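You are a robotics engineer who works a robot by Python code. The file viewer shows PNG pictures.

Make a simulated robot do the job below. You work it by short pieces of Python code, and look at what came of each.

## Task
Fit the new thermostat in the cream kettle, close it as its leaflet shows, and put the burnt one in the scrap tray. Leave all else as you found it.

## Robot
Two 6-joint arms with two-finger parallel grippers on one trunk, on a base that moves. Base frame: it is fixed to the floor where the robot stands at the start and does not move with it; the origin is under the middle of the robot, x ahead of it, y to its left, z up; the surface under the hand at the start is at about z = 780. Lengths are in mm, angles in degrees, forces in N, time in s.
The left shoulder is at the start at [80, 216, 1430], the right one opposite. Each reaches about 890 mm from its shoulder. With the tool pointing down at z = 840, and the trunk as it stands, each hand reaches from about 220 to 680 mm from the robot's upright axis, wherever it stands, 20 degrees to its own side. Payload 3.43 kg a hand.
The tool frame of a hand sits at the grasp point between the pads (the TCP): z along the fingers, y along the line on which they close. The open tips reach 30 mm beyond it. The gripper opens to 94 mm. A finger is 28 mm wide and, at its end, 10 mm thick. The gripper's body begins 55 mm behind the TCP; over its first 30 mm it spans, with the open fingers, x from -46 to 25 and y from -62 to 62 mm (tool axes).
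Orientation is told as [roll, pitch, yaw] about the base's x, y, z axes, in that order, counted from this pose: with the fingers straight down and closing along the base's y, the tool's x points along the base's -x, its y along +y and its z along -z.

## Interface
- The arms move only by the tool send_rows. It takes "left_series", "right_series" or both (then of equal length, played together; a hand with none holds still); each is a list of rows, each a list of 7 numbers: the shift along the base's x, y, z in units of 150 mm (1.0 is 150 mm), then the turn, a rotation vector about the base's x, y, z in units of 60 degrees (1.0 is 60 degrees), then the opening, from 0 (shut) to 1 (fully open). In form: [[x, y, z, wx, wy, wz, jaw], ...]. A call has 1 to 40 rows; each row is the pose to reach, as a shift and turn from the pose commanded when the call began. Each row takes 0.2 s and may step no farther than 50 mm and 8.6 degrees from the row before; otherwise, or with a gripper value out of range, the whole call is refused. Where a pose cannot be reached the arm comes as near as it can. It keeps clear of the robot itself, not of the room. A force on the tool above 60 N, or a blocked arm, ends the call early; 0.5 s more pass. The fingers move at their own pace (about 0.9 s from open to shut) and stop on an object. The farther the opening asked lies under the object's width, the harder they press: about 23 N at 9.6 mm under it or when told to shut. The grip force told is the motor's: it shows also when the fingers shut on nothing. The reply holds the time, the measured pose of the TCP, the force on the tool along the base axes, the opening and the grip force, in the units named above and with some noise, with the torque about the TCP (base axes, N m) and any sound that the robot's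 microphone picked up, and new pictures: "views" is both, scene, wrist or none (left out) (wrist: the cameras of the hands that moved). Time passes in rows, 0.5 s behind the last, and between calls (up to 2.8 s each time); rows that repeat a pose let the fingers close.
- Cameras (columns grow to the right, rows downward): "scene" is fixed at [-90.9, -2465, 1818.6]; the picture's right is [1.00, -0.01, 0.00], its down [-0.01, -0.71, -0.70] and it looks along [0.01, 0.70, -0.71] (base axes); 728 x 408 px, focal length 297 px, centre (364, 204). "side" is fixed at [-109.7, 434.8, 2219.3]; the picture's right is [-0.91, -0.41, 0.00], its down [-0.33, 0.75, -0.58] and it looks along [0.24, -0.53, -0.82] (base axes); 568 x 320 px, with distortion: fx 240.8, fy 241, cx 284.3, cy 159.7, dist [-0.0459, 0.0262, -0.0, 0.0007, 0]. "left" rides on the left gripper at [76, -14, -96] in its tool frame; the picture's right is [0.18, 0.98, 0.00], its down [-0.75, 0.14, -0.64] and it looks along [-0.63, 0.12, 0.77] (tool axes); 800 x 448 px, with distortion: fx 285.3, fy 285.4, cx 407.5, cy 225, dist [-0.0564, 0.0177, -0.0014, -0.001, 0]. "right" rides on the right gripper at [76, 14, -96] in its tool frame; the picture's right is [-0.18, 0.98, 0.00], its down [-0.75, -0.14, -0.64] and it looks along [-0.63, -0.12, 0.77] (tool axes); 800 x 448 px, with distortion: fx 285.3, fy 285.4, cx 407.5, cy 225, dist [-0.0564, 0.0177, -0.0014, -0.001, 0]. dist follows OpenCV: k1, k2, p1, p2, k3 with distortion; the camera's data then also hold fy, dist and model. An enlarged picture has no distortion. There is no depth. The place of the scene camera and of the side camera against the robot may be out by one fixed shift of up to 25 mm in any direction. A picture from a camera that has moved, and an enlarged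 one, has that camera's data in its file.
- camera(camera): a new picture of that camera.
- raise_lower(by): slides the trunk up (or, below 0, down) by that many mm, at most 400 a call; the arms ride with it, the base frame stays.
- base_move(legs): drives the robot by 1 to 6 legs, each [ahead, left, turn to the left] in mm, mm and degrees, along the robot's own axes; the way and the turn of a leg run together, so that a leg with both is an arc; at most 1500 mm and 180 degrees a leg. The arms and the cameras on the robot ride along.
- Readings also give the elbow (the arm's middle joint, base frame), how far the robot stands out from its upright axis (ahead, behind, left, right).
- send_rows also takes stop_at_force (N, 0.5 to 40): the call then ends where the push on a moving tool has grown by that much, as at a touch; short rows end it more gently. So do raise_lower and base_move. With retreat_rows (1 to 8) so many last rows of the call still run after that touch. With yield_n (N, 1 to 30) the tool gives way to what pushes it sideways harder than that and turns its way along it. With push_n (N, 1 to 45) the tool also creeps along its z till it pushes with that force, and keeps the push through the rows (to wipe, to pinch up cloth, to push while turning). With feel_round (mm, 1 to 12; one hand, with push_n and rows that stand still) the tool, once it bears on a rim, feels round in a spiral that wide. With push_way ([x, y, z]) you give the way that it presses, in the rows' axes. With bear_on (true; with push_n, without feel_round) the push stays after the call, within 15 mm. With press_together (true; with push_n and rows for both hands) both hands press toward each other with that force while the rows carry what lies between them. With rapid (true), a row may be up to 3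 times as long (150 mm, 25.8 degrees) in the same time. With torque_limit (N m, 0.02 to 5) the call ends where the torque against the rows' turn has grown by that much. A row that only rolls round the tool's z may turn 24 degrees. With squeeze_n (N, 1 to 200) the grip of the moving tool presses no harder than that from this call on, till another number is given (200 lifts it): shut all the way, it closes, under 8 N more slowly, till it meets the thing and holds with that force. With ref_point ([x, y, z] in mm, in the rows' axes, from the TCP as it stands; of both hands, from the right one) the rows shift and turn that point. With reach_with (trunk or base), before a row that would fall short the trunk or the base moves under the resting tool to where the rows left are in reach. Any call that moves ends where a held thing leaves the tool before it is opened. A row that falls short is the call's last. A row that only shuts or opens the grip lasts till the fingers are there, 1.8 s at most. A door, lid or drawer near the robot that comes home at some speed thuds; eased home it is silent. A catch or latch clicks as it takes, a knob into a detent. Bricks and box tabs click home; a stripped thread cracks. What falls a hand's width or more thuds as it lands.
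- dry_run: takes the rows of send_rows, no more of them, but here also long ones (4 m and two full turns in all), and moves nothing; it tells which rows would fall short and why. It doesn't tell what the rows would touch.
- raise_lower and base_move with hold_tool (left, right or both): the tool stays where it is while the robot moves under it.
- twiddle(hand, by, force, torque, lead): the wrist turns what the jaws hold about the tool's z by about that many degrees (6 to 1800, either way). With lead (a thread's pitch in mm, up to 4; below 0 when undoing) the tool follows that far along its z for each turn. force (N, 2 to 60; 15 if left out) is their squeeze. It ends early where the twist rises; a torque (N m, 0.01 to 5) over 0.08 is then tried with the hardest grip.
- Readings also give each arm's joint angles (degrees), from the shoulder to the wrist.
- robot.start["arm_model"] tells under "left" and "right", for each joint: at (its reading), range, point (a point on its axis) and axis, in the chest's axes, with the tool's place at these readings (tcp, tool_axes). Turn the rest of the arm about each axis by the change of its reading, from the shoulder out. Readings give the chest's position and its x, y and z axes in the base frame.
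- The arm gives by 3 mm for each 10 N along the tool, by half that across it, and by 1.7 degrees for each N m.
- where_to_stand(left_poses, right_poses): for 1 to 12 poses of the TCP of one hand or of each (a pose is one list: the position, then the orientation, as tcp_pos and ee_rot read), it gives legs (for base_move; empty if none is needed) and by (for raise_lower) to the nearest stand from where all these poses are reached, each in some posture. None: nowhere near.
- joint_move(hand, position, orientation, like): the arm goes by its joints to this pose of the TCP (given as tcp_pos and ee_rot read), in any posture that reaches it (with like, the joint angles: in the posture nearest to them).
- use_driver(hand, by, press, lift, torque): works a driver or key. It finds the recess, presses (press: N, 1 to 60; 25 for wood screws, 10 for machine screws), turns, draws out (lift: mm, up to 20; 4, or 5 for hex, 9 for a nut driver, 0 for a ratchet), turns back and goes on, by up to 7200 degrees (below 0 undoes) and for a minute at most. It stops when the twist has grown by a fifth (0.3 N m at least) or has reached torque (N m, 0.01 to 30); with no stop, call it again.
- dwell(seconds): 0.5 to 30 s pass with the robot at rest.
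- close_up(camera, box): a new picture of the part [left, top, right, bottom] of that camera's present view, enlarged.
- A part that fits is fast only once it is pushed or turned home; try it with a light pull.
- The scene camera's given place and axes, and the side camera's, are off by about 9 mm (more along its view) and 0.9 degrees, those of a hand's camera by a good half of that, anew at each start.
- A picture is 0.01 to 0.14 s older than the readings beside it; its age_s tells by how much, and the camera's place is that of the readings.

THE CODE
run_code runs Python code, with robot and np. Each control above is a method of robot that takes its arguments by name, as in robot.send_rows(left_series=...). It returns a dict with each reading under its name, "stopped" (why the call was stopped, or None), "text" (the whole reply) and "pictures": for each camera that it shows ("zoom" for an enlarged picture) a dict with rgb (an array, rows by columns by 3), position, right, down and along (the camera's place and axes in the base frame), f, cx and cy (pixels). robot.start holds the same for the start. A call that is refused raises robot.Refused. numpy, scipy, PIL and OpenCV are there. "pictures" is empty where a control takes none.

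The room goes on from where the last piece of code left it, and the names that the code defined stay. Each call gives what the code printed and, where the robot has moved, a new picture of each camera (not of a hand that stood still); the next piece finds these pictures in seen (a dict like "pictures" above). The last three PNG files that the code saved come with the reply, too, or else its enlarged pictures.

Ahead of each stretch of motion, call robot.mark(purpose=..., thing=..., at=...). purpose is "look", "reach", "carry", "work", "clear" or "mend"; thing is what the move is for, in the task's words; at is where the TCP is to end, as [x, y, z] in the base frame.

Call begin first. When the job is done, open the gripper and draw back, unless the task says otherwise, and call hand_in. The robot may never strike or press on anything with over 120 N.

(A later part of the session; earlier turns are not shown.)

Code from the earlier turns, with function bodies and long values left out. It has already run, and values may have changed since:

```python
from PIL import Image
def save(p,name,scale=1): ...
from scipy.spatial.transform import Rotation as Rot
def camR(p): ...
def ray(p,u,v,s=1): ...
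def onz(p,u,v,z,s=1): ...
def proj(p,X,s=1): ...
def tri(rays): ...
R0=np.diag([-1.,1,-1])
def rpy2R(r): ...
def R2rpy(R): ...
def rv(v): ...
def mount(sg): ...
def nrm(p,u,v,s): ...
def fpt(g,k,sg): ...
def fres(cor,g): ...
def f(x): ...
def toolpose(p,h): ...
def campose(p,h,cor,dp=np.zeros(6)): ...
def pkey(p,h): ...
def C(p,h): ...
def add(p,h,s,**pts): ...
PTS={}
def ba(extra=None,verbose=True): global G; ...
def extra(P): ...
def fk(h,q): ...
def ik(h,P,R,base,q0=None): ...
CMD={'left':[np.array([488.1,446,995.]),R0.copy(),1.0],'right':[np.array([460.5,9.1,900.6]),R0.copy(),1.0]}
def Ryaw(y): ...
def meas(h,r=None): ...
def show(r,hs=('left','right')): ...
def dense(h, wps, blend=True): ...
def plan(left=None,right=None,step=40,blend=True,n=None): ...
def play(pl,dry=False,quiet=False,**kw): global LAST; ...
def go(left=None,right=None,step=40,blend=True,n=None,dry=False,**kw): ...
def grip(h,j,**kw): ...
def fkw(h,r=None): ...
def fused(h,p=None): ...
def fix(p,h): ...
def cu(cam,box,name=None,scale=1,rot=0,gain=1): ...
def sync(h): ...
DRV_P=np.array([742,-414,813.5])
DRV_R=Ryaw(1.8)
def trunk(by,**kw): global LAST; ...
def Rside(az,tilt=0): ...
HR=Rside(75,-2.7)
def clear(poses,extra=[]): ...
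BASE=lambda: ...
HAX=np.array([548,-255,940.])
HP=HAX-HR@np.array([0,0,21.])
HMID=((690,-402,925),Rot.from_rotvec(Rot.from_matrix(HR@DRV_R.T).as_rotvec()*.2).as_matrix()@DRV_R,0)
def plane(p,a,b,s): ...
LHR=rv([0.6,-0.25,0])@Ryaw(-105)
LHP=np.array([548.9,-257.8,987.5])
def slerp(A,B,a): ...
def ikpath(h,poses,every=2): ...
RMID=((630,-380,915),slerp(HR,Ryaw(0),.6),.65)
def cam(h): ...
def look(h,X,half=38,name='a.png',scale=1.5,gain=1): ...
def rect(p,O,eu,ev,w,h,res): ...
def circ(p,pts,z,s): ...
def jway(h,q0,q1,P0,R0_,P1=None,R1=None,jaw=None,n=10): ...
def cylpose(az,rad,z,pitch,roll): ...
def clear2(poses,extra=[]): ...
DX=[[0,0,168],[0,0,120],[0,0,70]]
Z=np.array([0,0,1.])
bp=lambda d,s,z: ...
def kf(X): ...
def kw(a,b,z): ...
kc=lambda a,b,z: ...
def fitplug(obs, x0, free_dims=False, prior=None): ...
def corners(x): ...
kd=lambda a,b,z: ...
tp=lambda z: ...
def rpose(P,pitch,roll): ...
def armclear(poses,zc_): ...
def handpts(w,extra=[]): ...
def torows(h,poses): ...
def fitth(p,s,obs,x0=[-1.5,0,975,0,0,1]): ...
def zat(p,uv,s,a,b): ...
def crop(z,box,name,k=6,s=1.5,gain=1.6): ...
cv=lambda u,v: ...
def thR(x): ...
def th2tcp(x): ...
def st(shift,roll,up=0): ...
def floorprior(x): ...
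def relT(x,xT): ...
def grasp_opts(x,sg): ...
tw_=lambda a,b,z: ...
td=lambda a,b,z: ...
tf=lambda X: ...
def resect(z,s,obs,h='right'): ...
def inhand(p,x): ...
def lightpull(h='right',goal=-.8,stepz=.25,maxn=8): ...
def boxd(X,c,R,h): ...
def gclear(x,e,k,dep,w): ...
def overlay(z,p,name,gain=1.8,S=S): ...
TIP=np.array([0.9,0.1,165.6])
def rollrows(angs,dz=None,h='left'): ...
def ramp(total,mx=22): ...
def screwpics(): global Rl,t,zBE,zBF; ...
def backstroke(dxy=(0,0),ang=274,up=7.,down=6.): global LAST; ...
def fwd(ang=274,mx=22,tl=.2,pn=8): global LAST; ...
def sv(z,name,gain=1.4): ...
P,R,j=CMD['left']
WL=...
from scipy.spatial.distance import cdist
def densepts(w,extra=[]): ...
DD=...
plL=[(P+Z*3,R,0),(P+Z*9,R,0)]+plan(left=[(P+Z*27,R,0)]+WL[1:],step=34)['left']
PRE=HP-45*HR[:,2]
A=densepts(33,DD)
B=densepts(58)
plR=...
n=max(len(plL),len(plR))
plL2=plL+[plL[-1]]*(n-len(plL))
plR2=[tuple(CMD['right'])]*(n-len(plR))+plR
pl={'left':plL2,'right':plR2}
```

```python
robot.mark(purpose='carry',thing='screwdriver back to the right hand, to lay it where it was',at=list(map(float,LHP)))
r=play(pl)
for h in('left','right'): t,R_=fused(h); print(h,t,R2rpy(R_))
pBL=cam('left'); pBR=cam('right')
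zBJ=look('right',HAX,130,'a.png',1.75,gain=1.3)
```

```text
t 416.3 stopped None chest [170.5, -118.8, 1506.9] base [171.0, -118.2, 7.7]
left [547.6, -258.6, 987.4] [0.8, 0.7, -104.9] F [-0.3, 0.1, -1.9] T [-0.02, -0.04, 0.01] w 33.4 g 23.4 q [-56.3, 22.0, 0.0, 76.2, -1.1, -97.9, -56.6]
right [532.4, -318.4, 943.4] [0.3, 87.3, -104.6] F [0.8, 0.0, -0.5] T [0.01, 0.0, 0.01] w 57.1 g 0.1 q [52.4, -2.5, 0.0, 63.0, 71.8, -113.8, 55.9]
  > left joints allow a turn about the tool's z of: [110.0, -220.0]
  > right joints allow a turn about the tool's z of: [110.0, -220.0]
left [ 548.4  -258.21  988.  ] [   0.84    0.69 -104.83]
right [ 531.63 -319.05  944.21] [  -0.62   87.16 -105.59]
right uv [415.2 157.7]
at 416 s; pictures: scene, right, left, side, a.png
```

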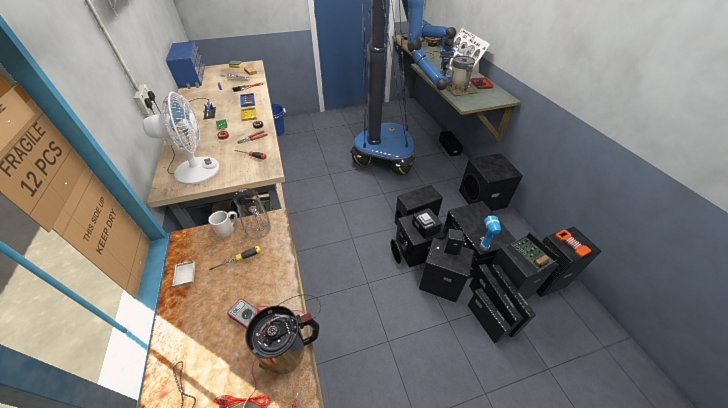

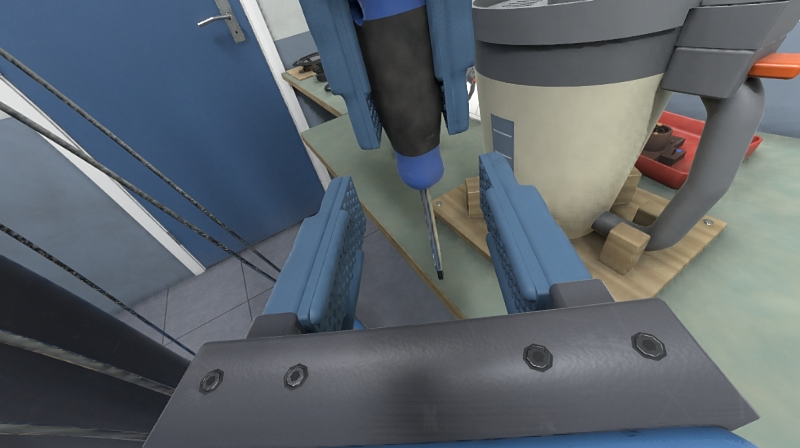

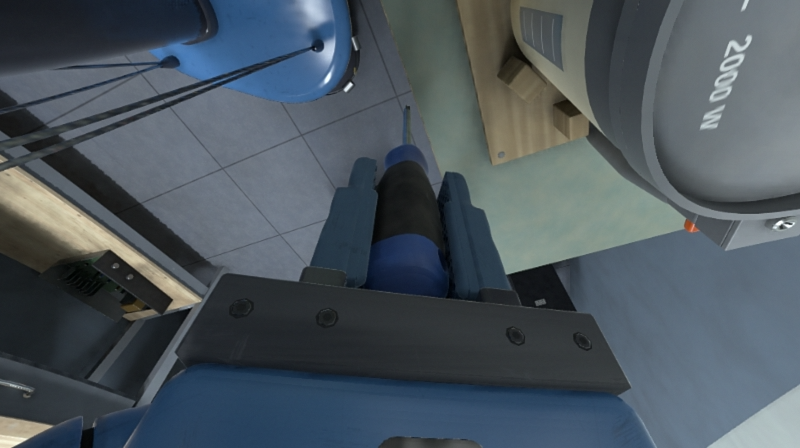

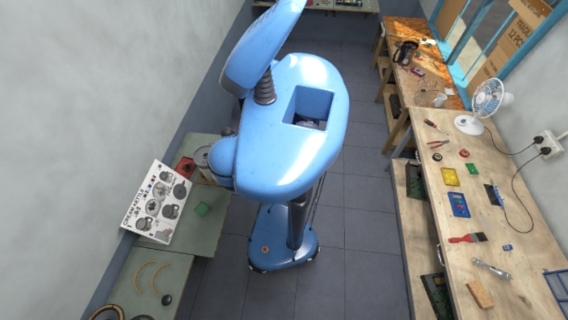

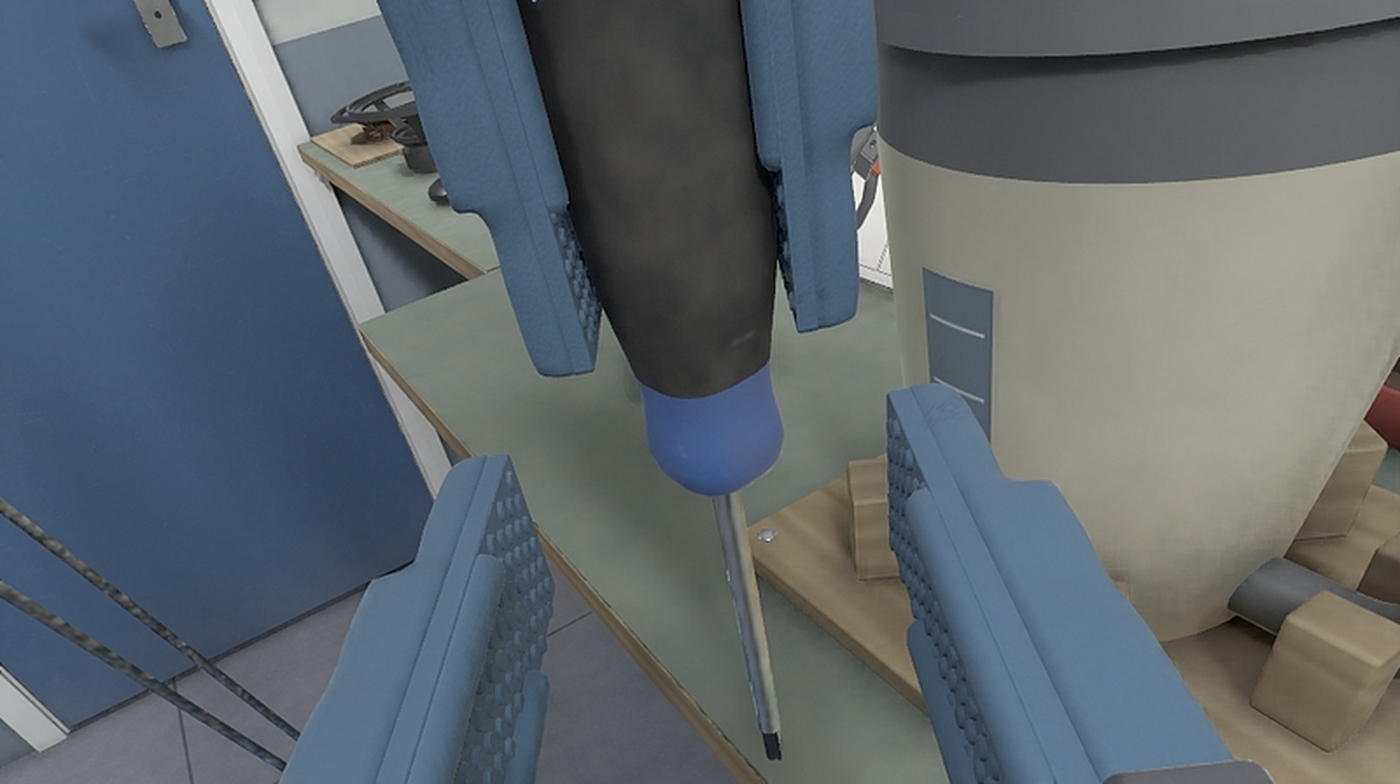

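```python
pJ=C(zBJ,'right'); tR,RR_=toolpose(zBJ,'right'); tL,RL_=fused('left')
inR=lambda X:RR_.T@(X-tR)
for z in (0,30,47,70,165.6):
    X=tL+RL_@(TIP*z/165.6); print(z,inR(X),proj(pJ,X,1.75))
for s in(-1,1): 
    X=tL+RL_@np.array([-10,s*21.7,30]); print('left fingertip',inR(X),proj(pJ,X,1.75))
def onplane(u,v,zt):
    o,d=ray(pJ,u,v,1.75); o=inR(o); d=RR_.T@d; return o+d*(zt-o[2])/d[2]
print(onplane(703,365,66),onplane(774,757,72),onplane(566,375,54),onplane(826,325,54))
print(inR(HP),HP-CMD['right'][0])
```

```text
0 [46.86  0.46 60.86] [657.98 138.6 ]
30 [16.93  0.93 62.87] [692.37 318.55]
47 [-0.03  1.2  64.01] [708.05 400.58]
70 [-22.97   1.56  65.55] [726.03 494.71]
165.6 [-118.35    3.05   71.94] [776.09 756.67]
left fingertip [ 15.98 -20.76  52.69] [571.73 367.6 ]
left fingertip [16.64 22.63 52.76] [820.56 320.68]
[ 6.46  1.28 66.  ] [-118.46    2.44   72.  ] [ 14.26 -22.39  54.  ] [15.21 23.62 54.  ]
[-0.98 -0.74 45.23] [11.63 43.42 -2.12]
at 416 s; pictures: none, as the robot has not moved
```

```python
P,R,j=CMD['right']; HP2=P+RR_@np.array([-2.3,1.2,43])
robot.mark(purpose='reach',thing='screwdriver handle (hand-over)',at=list(map(float,HP2)))
r=go(right=[(HP2,R,.5)],n=6,stop_at_force=5)
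tR,RR_=fused('right'); tL,RL_=fused('left'); print(RR_.T@(tL+RL_@(TIP*48/165.6)-tR))
if not r['stopped']:
    r=grip('right',0.0); show(r,['left'])
zBK=look('right',HAX,170,'a.png',1.75,gain=1.3)
```

```text
t 418.9 stopped None chest [170.6, -119.0, 1506.9] base [171.0, -118.2, 7.7]
right [542.7, -278.9, 939.4] [0.9, 87.1, -104.4] F [0.2, 0.2, -0.5] T [0.01, 0.01, 0.01] w 46.1 g 0.0 q [44.4, -5.0, 0.0, 64.7, 76.4, -106.7, 57.1]
  > right joints allow a turn about the tool's z of: [110.0, -230.0]
[ 1.04  0.78 22.34]
t 419.8 stopped None chest [170.7, -118.9, 1506.9] base [171.0, -118.2, 7.7]
right [542.6, -278.5, 939.5] [0.8, 87.1, -104.5] F [0.1, -0.1, -0.1] T [-0.02, -0.02, -0.01] w 26.7 g 22.8 q [44.4, -4.9, 0.0, 64.6, 76.4, -106.7, 57.1]
  > left_mean force: [-0.29, 0.15, -0.55]
  > right_mean force: [0.09, -0.14, -0.03]
  > right joints allow a turn about the tool's z of: [110.0, -230.0]
t 419.8 stopped None chest [170.7, -118.9, 1506.9] base [171.0, -118.2, 7.7]
left [547.6, -258.8, 987.8] [0.8, 0.7, -104.9] F [0.4, 0.6, 1.2] T [0.02, 0.01, -0.01] w 33.4 g 23.5 q [-56.3, 22.0, 0.0, 76.3, -1.0, -98.0, -56.6]
  > left_mean force: [-0.29, 0.15, -0.55]
  > right_mean force: [0.09, -0.14, -0.03]
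  > right joints allow a turn about the tool's z of: [110.0, -230.0]
right uv [414.71 195.79]
at 420 s; pictures: scene, right, side, a.png
```

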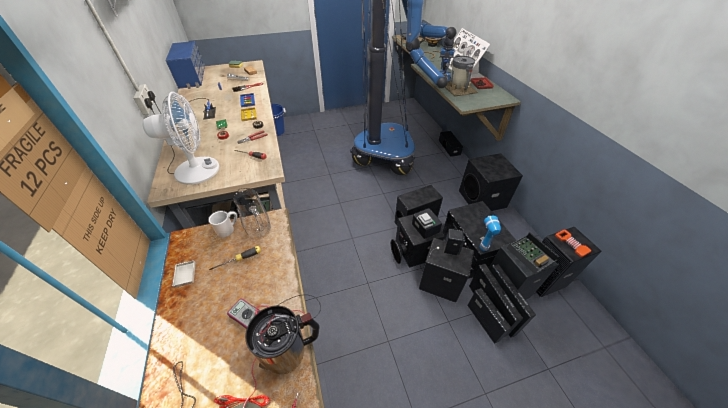

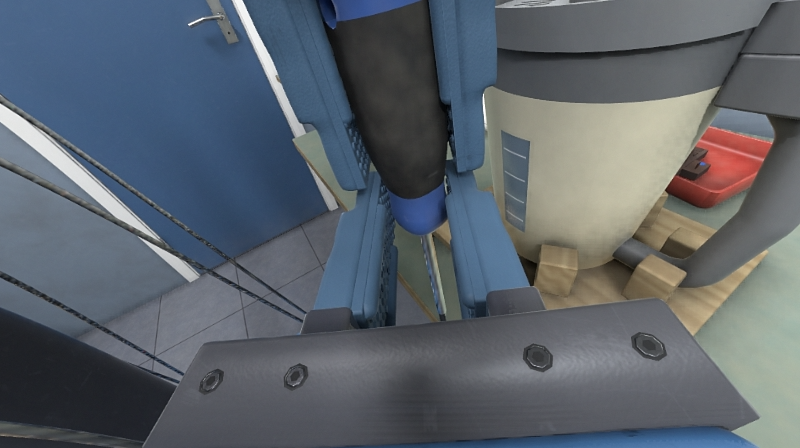

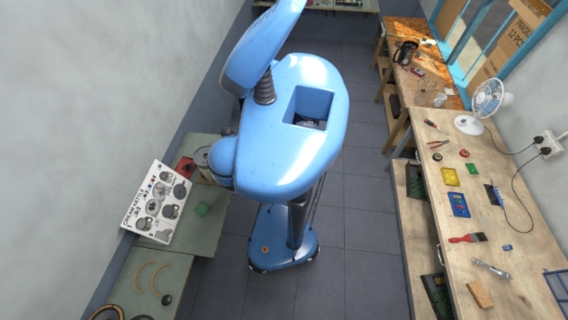

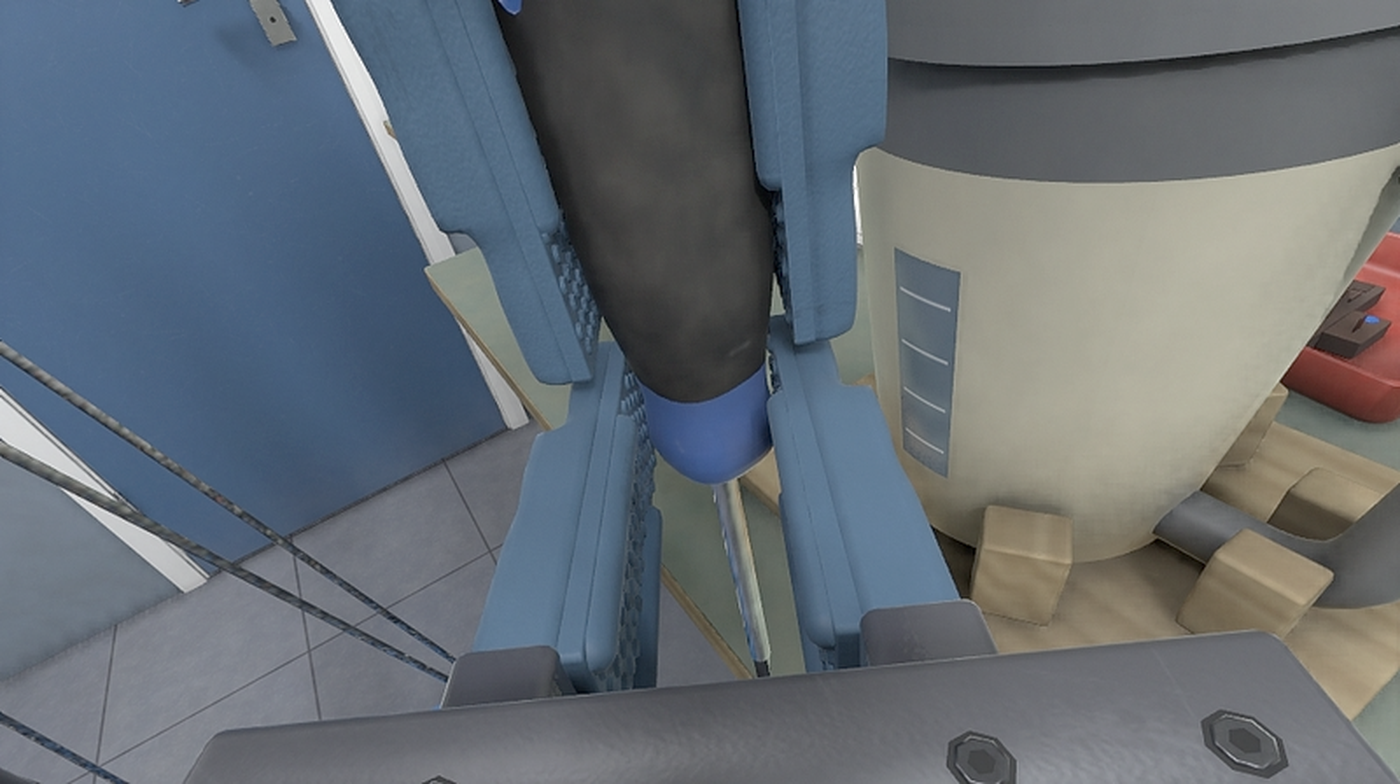

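```python
P,R,j=CMD['left']; sv_=CMD['left'][2]; CMD['left'][2]=.6
up=P-RL_[:,2]*88
plL=plan(left=[(up,R,.6),cylpose(-32,470,1074,8,-52)+(.8,),cylpose(-10,430,1060,12,-40)+(1.,)],step=38,blend=15)
CMD['left'][2]=sv_
DW=np.array(DD)@RL_.T+tL; A2_=densepts(56)
for a in plL['left']: print(a[0],R2rpy(a[1]),clear([a]),clear2([a]),cdist(A2_@a[1].T+a[0],DW).min().round())
play(plL,dry=True);print(ikpath('left',plL['left']))
```

```text
[ 548.68 -257.9  1000.08] [   0.09    0.64 -105.  ] [ 49.97 120.12 190.87] [335.59 417.75] 11.0
[ 548.25 -258.1  1025.24] [   0.09    0.64 -105.  ] [ 52.48 124.11 216.03] [348.07 418.22] 12.0
[ 547.69 -258.26 1062.98] [   0.09    0.64 -104.97] [ 65.94 131.78 253.76] [366.05 418.84] 13.0
[ 563.88 -231.92 1075.14] [   1.7    -0.43 -100.17] [ 57.14 125.02 264.86] [343.49 403.21] 17.0
[ 583.77 -199.85 1074.73] [  3.51  -1.91 -94.37] [ 52.97 117.8  262.7 ] [309.55 384.87] 33.0
[ 603.67 -167.77 1074.31] [  5.17  -3.55 -88.62] [ 53.73 123.97 260.52] [276.91 365.77] 60.0
[ 619.78 -134.93 1073.29] [  6.43  -5.08 -82.64] [ 53.72 144.39 258.  ] [248.88 340.35] 92.0
[ 624.75 -101.73 1070.66] [  6.89  -5.84 -76.26] [ 54.4  175.74 254.65] [233.44 325.51] 121.0
[ 629.48  -68.54 1067.99] [  7.25  -6.63 -69.86] [ 64.21 210.5  251.34] [219.85 309.7 ] 147.0
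[ 634.22  -35.34 1065.33] [  7.52  -7.45 -63.46] [ 78.09 231.85 248.09] [204.52 292.81] 171.0
[ 638.96   -2.15 1062.66] [  7.7   -8.3  -57.05] [ 91.98 251.38 244.91] [189.84 276.4 ] 197.0
[ 642.11   19.98 1060.89] [  7.76  -8.88 -52.77] [103.39 265.3  242.83] [180.44 265.05] 216.0
[ 643.69   31.04 1060.  ] [  7.78  -9.16 -50.62] [109.65 272.51 241.81] [175.87 259.55] 226.0
13 rows; every row is in reach
[[ -56.1   22.5    0.    77.5   -0.6 -100.3  -57.     0. ]
 [ -56.2   24.     0.    86.5   -0.6 -110.8  -57.     0. ]
 [ -48.2   19.9    0.    95.    -0.5 -110.9  -54.3    0. ]
 [ -39.    16.3    0.    99.8   -0.  -107.9  -51.3    0. ]
 [ -31.1   11.9    0.   104.8   -0.2 -106.9  -46.4    0. ]
 [ -22.5    8.9    0.   107.6   -0.1 -105.2  -42.     0. ]
 [ -18.     8.     0.   108.1    0.  -104.2  -40.     0. ]
 [ -18.     8.     0.   108.1    0.  -104.2  -40.     0. ]]
at 420 s; pictures: scene, side
```

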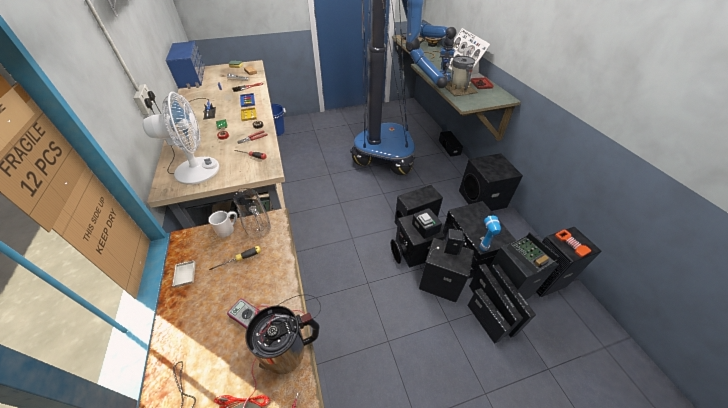

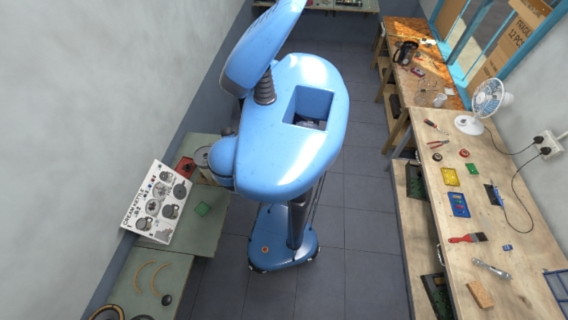

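```python
P,R,j=CMD['left']; L_=plL['left']
rows=[(P,R,.6)]*2+L_[:2]+[(P-RL_[:,2]*68,R,.6),(up+[2,5,0],R,.6)]+L_[3:]
robot.mark(purpose='clear',thing='screwdriver (left hand lets go)',at=list(map(float,rows[-1][0])))
r=play({'left':rows}); show(r,['right'])
zBL=look('right',HAX,170,'a.png',1.75,gain=1.3)
```

```text
t 424.1 stopped None chest [170.7, -119.0, 1506.9] base [170.9, -118.2, 7.7]
left [642.7, 31.2, 1060.2] [8.3, -9.1, -50.4] F [-0.5, -0.9, -0.5] T [0.0, 0.01, 0.03] w 93.2 g 0.1 q [-18.2, 7.7, 0.0, 108.8, -0.5, -104.2, -39.6]
  > left joints allow a turn about the tool's z of: [130.0, -210.0]
t 424.1 stopped None chest [170.7, -119.0, 1506.9] base [170.9, -118.2, 7.7]
right [542.0, -278.8, 938.3] [0.2, 87.1, -105.0] F [-0.2, 0.1, -0.9] T [-0.01, -0.03, 0.0] w 26.7 g 23.4 q [44.5, -5.0, 0.0, 64.7, 76.3, -106.7, 57.1]
  > left joints allow a turn about the tool's z of: [130.0, -210.0]
right uv [415.75 193.31]
at 424 s; pictures: scene, left, side, a.png
```

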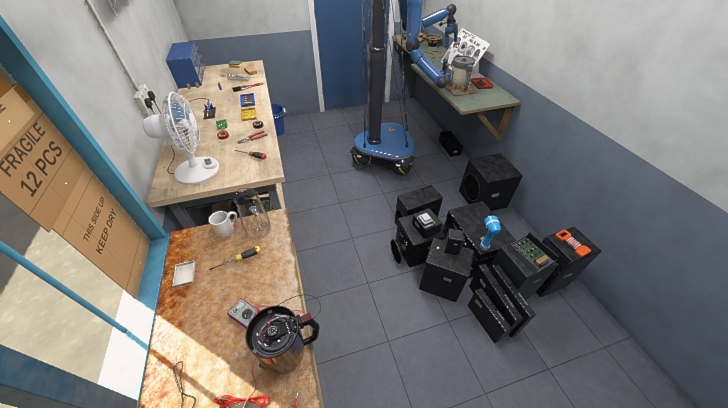

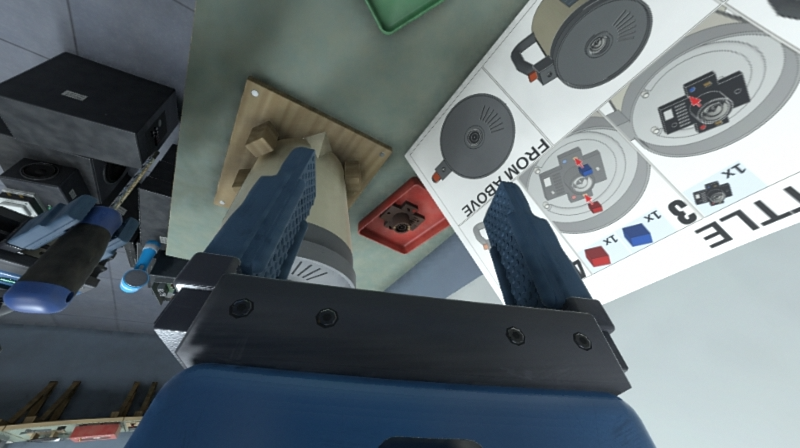

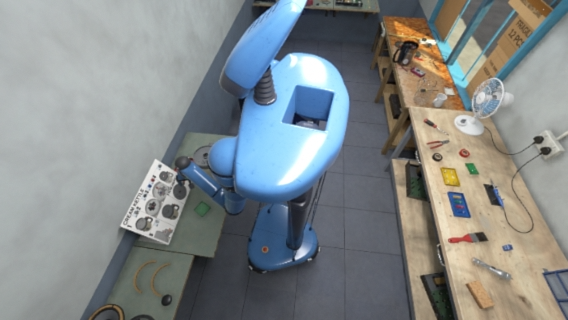

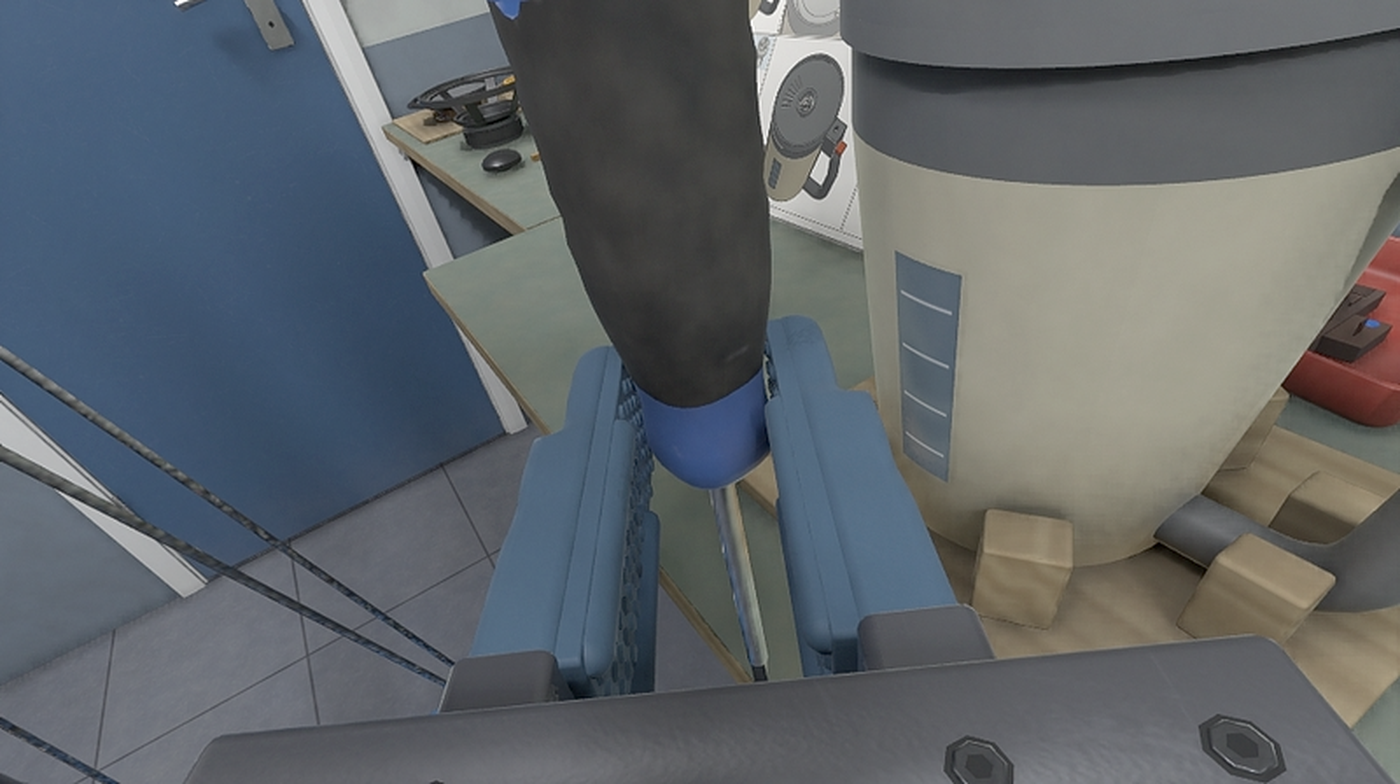

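```python
DR=[[86,0,16.5],[86,0,33],[45,0,36],[45,17,19],[45,-17,19],[-60,1,26],[-118,2,30.3]]
RD=DRV_R@Rot.from_euler('y',-1.0,degrees=True).as_matrix()
print('tip,end dz',(RD@np.array([-118,2,30.3]))[2],(RD@np.array([86,0,16.5]))[2],(DRV_R@np.array([-118,2,30.3]))[2])
W=[(np.array(RMID[0],float),RMID[1],0),(np.array([700,-405,895.]),HMID[1],0),(DRV_P+[-3,0,42],RD,0),(DRV_P+Z*16,RD,0)]
pl=plan(right=W,step=42)
for a in pl['right']: print(a[0],'tip',a[0]+a[1]@DR[-1],'end',a[0]+a[1]@DR[0],clear([a],DR))
play({'right':pl['right']+[(DRV_P-Z*3,RD,0)]},dry=True);print(ikpath('right',pl['right']+[(DRV_P-Z*3,RD,0)]))
```

```text
tip,end dz -28.2360012036392 -17.998393923686837 -30.3
[ 545.79 -280.71  937.97] tip [ 555.81 -260.07  818.3 ] end [ 548.95 -258.67 1022.66] [ 63.84 134.52  39.3 ]
[ 551.04 -286.91  936.53] tip [ 564.68 -271.58  816.43] end [ 549.77 -260.66 1020.07] [ 62.96 128.91  37.43]
[ 558.93 -296.2   934.38] tip [ 578.5  -288.49  814.37] end [ 550.7  -264.22 1015.49] [ 62.26 120.46  35.37]
[ 566.81 -305.49  932.23] tip [ 592.86 -304.87  813.21] end [ 551.39 -268.54 1010.11] [ 62.32 112.73  34.21]
[ 574.69 -314.79  930.08] tip [ 607.66 -320.63  812.93] end [ 551.92 -273.69 1003.98] [ 63.16 105.48  33.93]
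[ 582.57 -324.08  927.93] tip [ 622.81 -335.66  813.51] end [ 552.41 -279.74  997.16] [64.79 95.98 34.51]
[ 590.46 -333.38  925.78] tip [ 638.19 -349.89  814.9 ] end [ 552.96 -286.72  989.71] [67.21 89.06 35.9 ]
[ 598.34 -342.67  923.63] tip [ 653.71 -363.24  817.06] end [ 553.7  -294.69  981.71] [70.43 85.04 38.06]
[ 606.22 -351.97  921.48] tip [ 669.23 -375.65  819.92] end [ 554.71 -303.65  973.26] [74.44 83.99 40.92]
[ 614.11 -361.26  919.33] tip [ 684.65 -387.08  823.41] end [ 556.11 -313.6   964.43] [79.26 82.53 44.41]
[ 621.99 -370.55  917.18] tip [ 699.87 -397.49  827.44] end [ 557.98 -324.55  955.34] [84.87 80.69 48.44]
[ 631.44 -379.44  914.57] tip [ 716.36 -406.36  831.43] end [ 561.97 -336.12  945.64] [90.22 78.59 52.43]
[ 648.09 -386.46  909.83] tip [ 739.65 -411.88  833.57] end [ 573.7  -347.01  933.89] [92.16 71.5  54.57]
[ 666.47 -393.02  904.58] tip [ 764.12 -415.83  835.38] end [ 587.89 -358.36  921.69] [95.01 65.77 56.38]
[ 684.85 -399.59  899.33] tip [ 787.95 -418.81  837.3 ] end [ 602.9  -370.51  909.65] [99.9  63.75 58.3 ]
[ 701.16 -405.08  892.73] tip [ 809.   -419.97  838.01] end [ 616.72 -382.17  896.39] [101.28  60.32  59.01]
[ 712.16 -407.81  882.69] tip [ 824.06 -417.94  835.57] end [ 626.19 -391.41  879.74] [99.46 57.24 56.57]
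[ 722.49 -410.19  872.22] tip [ 837.62 -414.8   832.59] end [ 635.91 -400.81  863.05] [98.17 54.95 53.59]
[ 732.83 -412.58  861.73] tip [ 850.28 -410.91  829.34] end [ 646.56 -410.65  846.86] [97.8  53.56 47.61]
[ 740.44 -414.    842.89] tip [ 858.83 -408.28  814.65] end [ 654.79 -416.68  824.9 ] [98.09 52.76 27.12]
[ 742.  -414.   829.5] tip [ 860.39 -408.28  801.26] end [ 656.34 -416.69  811.5 ] [98.17 52.36 13.72]
22 rows; every row is in reach
[[  44.    -3.6    0.    63.5   74.9 -107.2   55.4    0. ]
 [  42.5    1.     0.    62.2   67.7 -109.3   48.9    0. ]
 [  40.5    5.7    0.    61.5   58.9 -110.8   40.8    0. ]
 [  38.3    9.6    0.    61.5   49.9 -111.2   32.5    0. ]
 [  35.9   12.4    0.    62.5   41.  -110.6   24.1    0. ]
 [  33.5   14.2    0.    64.2   32.1 -108.8   15.8    0. ]
 [  30.4   17.     0.    63.1   23.8 -104.4    7.4    0. ]
 [  26.8   21.     0.    58.2   16.2  -96.9   -0.4    0. ]
 [  23.5   22.5    0.    55.     9.1  -87.5   -7.     0. ]
 [  20.4   22.3    0.    52.4    2.3  -76.3  -12.1    0. ]
 [  19.5   26.5    0.    39.2    0.2  -64.7  -13.4    0. ]
 [  19.5   31.5    0.    26.     0.3  -56.5  -13.4    0. ]]
at 424 s; pictures: scene, side
```

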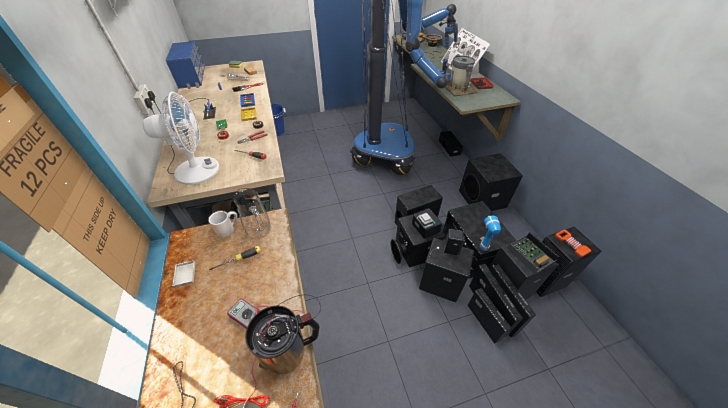

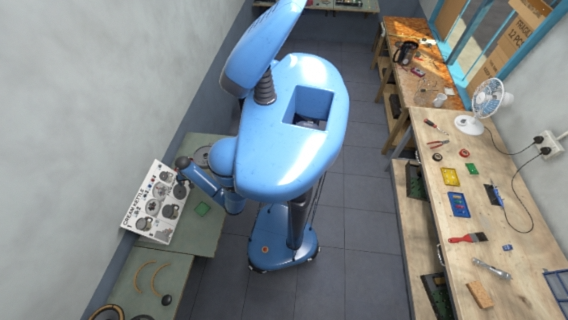

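```python
robot.mark(purpose='carry',thing='screwdriver back to its place on the bench',at=list(map(float,DRV_P)))
r=play(pl)
print(fused('right')[0])
zs=cu('scene',[440,80,510,120],'a.png',1.75)
zBM=look('right',DRV_P-Z*5,200,'b.png',1.75,gain=1.2)
```

```text
t 428.9 stopped None chest [170.7, -118.9, 1506.9] base [171.0, -118.2, 7.7]
right [742.3, -414.8, 828.7] [0.2, -1.1, 2.0] F [0.5, 0.3, -0.3] T [0.01, -0.01, -0.01] w 26.7 g 23.2 q [19.7, 26.2, 0.0, 39.9, 0.6, -65.1, -14.1]
  > right joints allow a turn about the tool's z of: [180.0, -150.0]
[ 741.98 -415.45  830.05]
right uv [421.23 199.18]
at 429 s; pictures: scene, right, side, a.png, b.png
```

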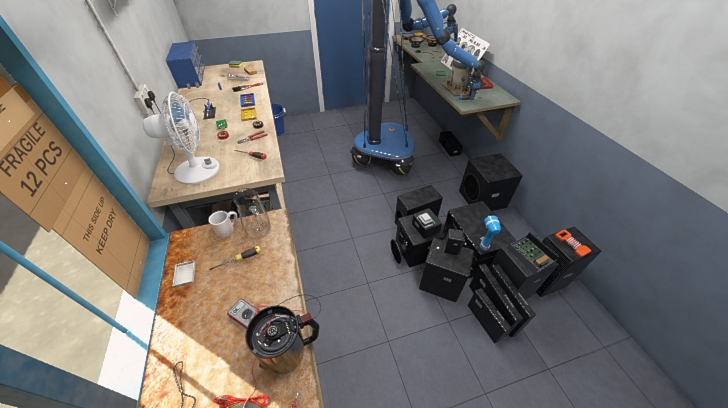

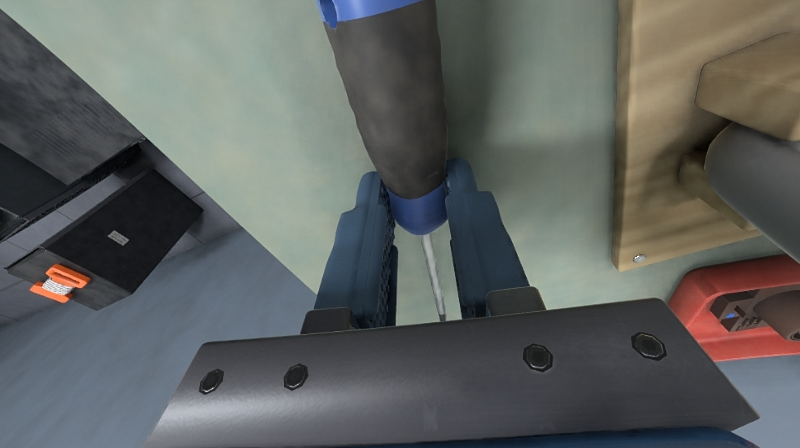

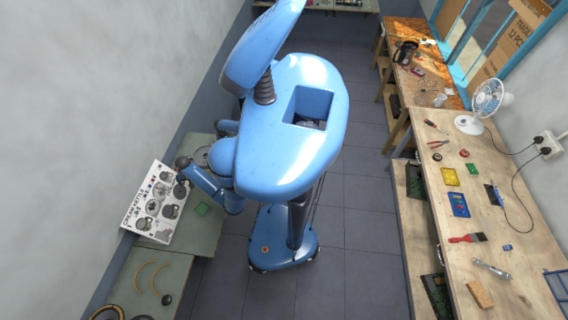

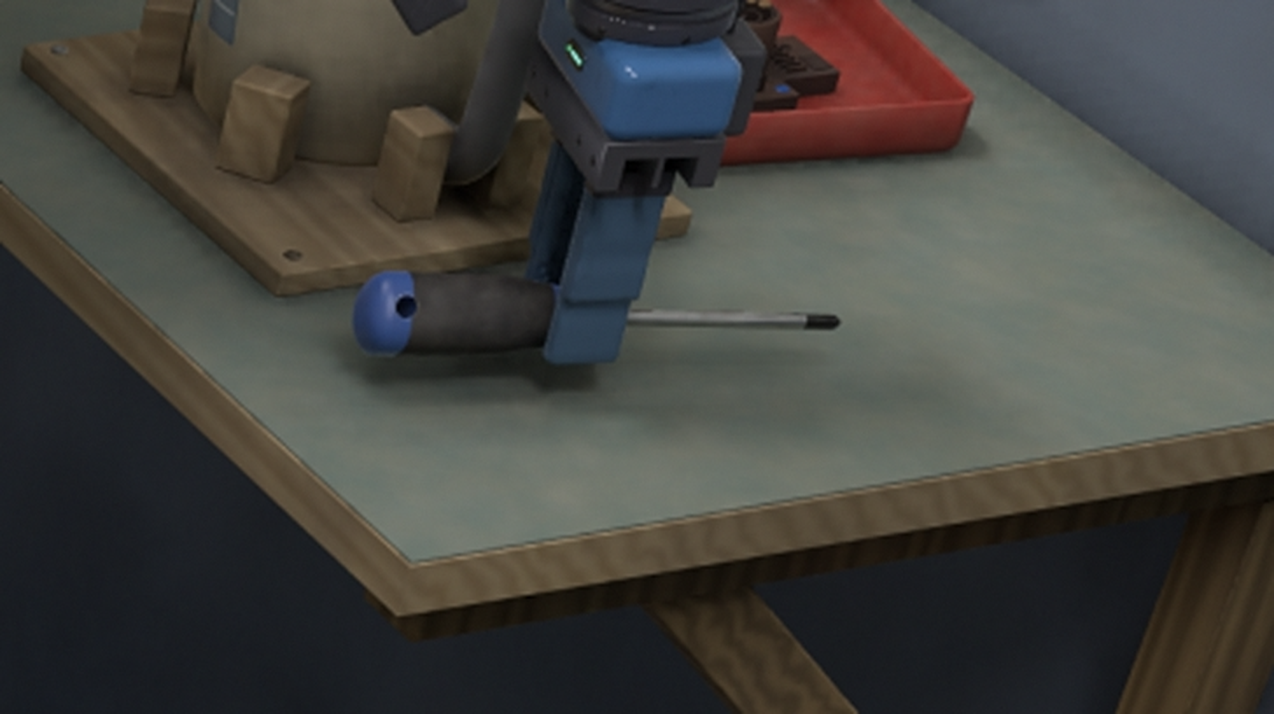

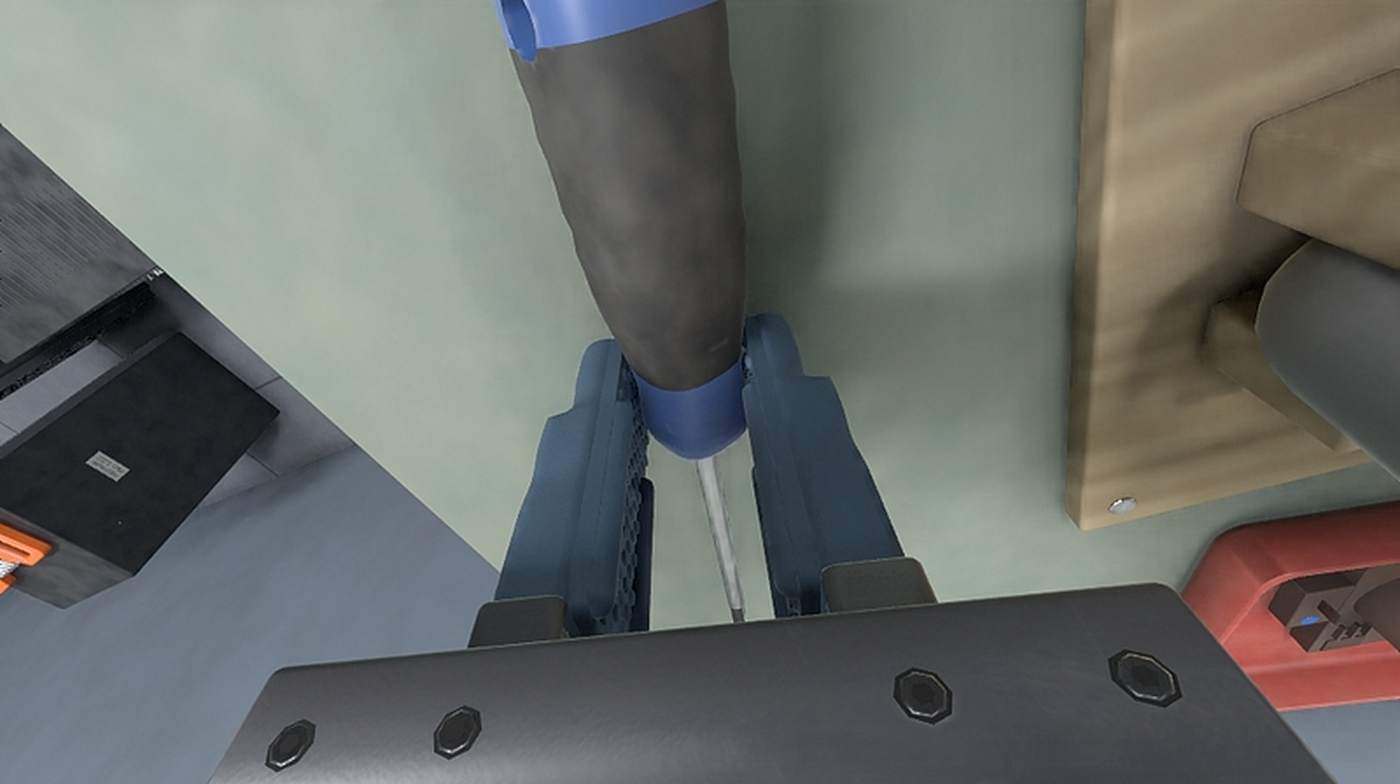

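```python
P,R,j=CMD['right']
r=play({'right':[(P-Z*a,R,0) for a in (4,8,11,13,14.5,16,17,18)]},stop_at_force=2.5)
print(fused('right')[0])
P=CMD['right'][0]
r=play({'right':[(P,R,.45)]*3})
zs=cu('scene',[440,80,510,120],'a.png',1.75)
zBM=look('right',DRV_P-Z*20,200,'b.png',1.75,gain=1.2)
```

```text
(CMD reset to measured)
t 430.8 stopped stopped in row 7 (right hand): the force on the tool changed by as much as was asked; the commanded pose now lies on the row's line, as far along as the tool got chest [170.7, -118.8, 1506.9] base [171.0, -118.2, 7.7]
right [741.6, -415.4, 815.7] [0.4, -0.9, 2.0] F [-0.4, -0.3, 0.4] T [-0.03, 0.08, 0.0] w 26.7 g 23.3 q [19.8, 29.4, 0.0, 31.4, 0.7, -59.9, -14.2]
  > right joints allow a turn about the tool's z of: [180.0, -150.0]
  > stopped in row 7 (right hand): the force on the tool changed by as much as was asked; the commanded pose now lies on the row's line, as far along as the tool got
[ 741.69 -416.12  816.49]
t 431.9 stopped None chest [170.9, -118.9, 1506.9] base [171.0, -118.2, 7.7]
right [741.1, -415.5, 815.8] [0.3, -1.0, 2.0] F [-0.1, 0.0, 0.6] T [0.01, -0.01, 0.02] w 41.7 g 0.0 q [19.8, 29.1, 0.0, 31.9, 0.7, -60.1, -14.2]
  > left_mean force: [0.13, 0.17, 0.05]
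  > right_mean force: [-0.03, -0.09, 0.04]
  > right joints allow a turn about the tool's z of: [180.0, -150.0]
right uv [422.67 198.95]
at 432 s; pictures: scene, right, side, a.png, b.png
```

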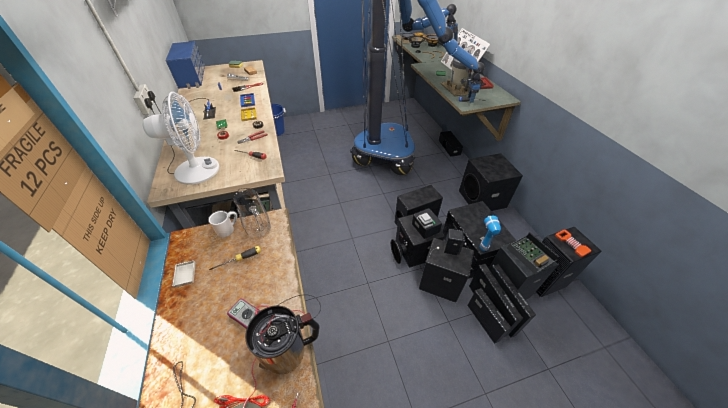

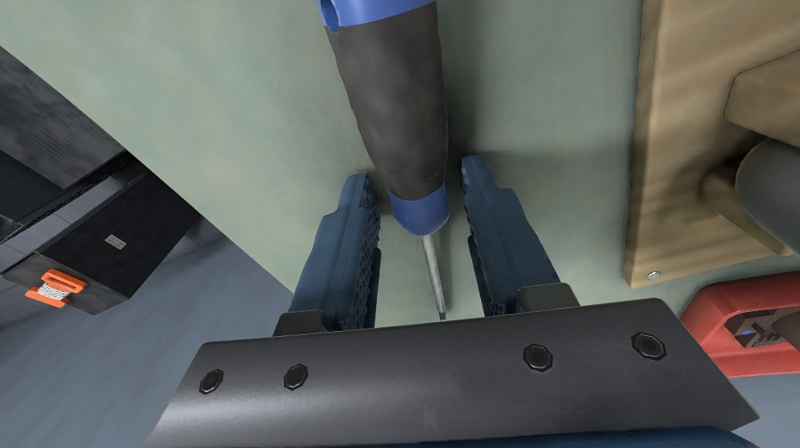

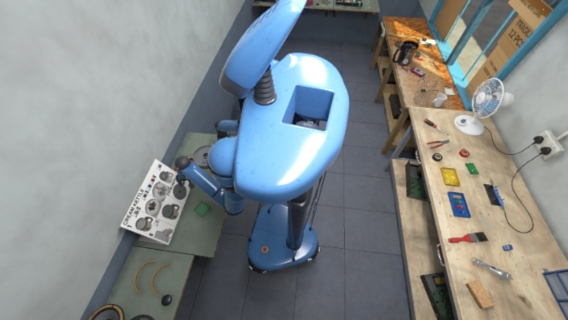

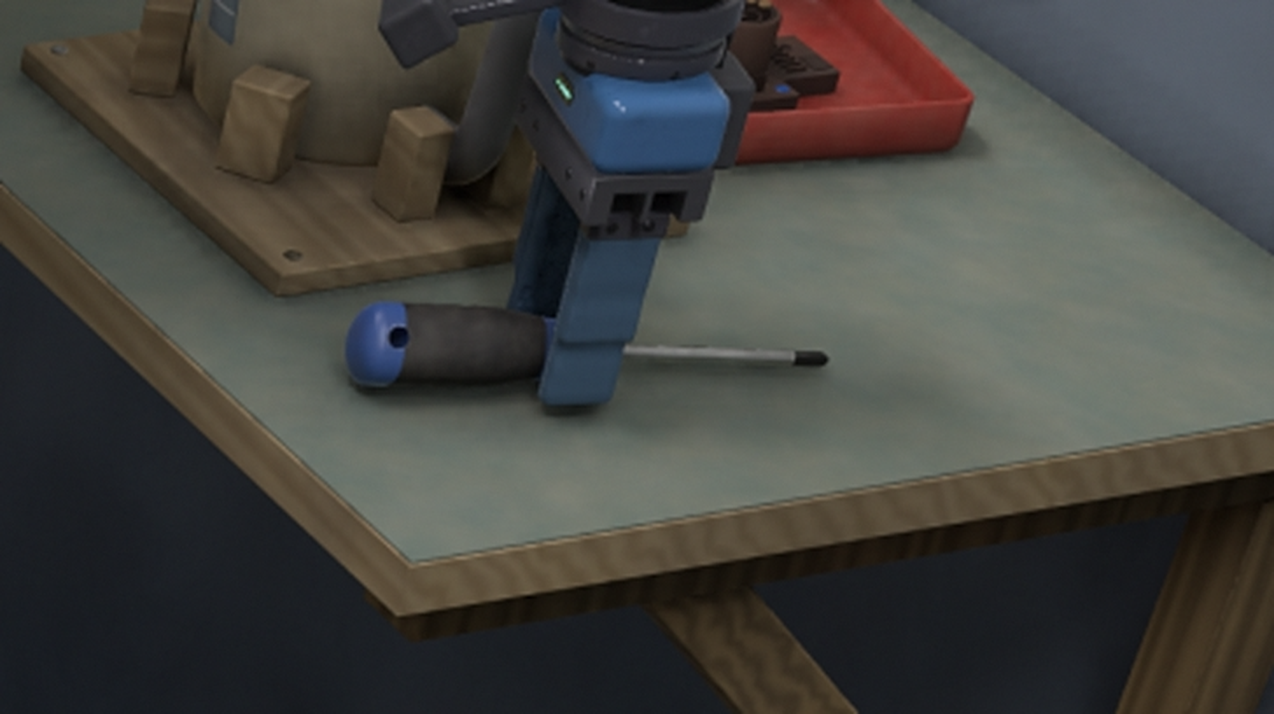

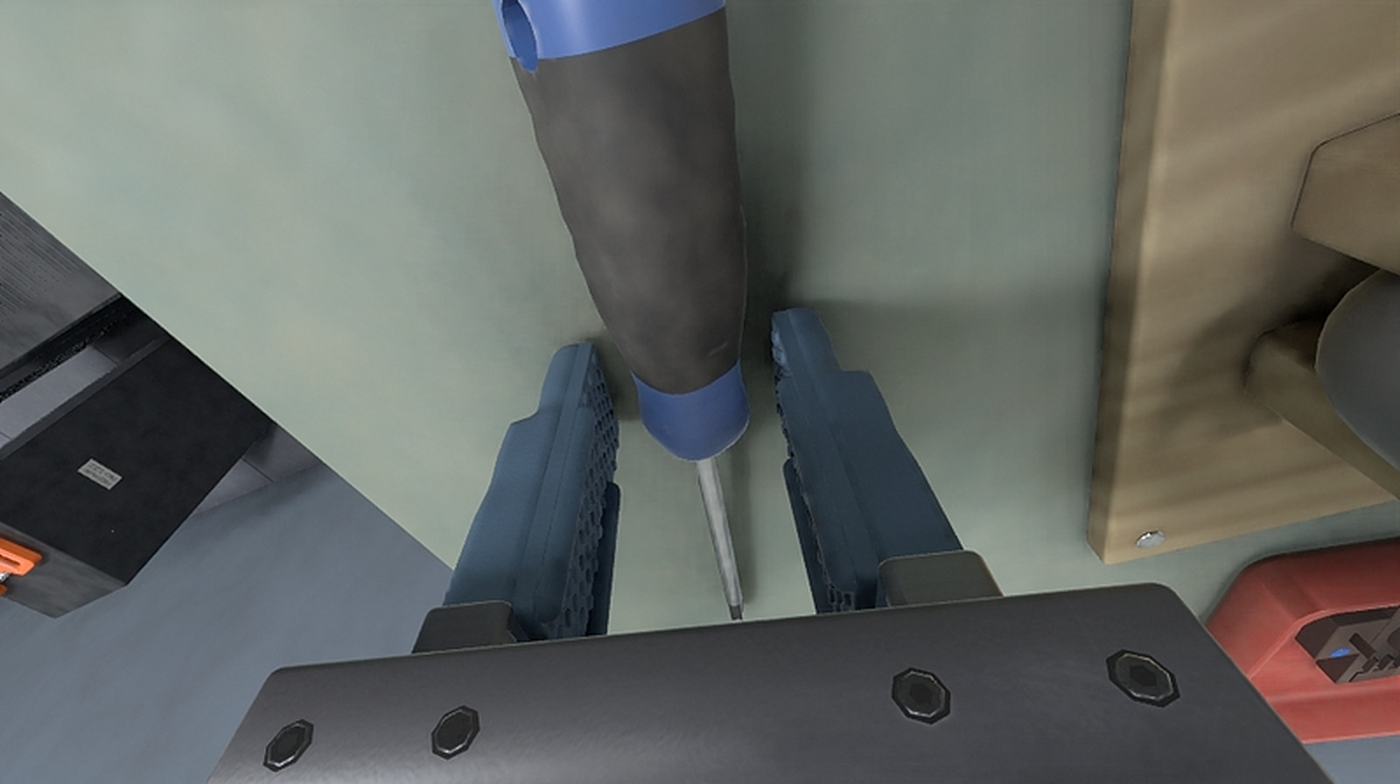

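```python
P,R,j=CMD['right']; END=np.array([665,-455,1035.])
pl=plan(right=[(P+Z*55,R,.6),(END,R0,1.)],step=40); print(clear(pl['right']))
robot.mark(purpose='clear',thing='screwdriver',at=list(map(float,END)))
r=play(pl)
zs=cu('scene',[420,50,530,116],'a.png',1.75)
zBN=look('right',PTS['screw'],60,'b.png',1.75,gain=1.2)
s0=np.asarray(robot.start['pictures']['scene']['rgb']); s1=np.asarray(robot.camera(camera='scene')['pictures']['scene']['rgb'])
im=Image.new('RGB',(1400,560))
for i,s in enumerate((s0,s1)): im.paste(Image.fromarray(s).crop((390,20,530,132)).resize((700,560),Image.LANCZOS),(700*i,0))
im.save('c.png')
```

```text
[99.54 53.81 19.77]
t 434.1 stopped None chest [170.7, -118.9, 1506.9] base [171.0, -118.2, 7.7]
right [663.9, -454.0, 1035.3] [0.4, -0.2, 0.1] F [-0.4, -0.3, -0.5] T [-0.02, -0.02, -0.02] w 94.0 g 0.1 q [27.2, 9.7, 0.0, 102.3, 0.3, -112.0, -19.3]
  > right joints allow a turn about the tool's z of: [190.0, -150.0]
right uv [718.81 219.72]
at 434 s; pictures: scene, right, side, a.png, b.png, c.png
```

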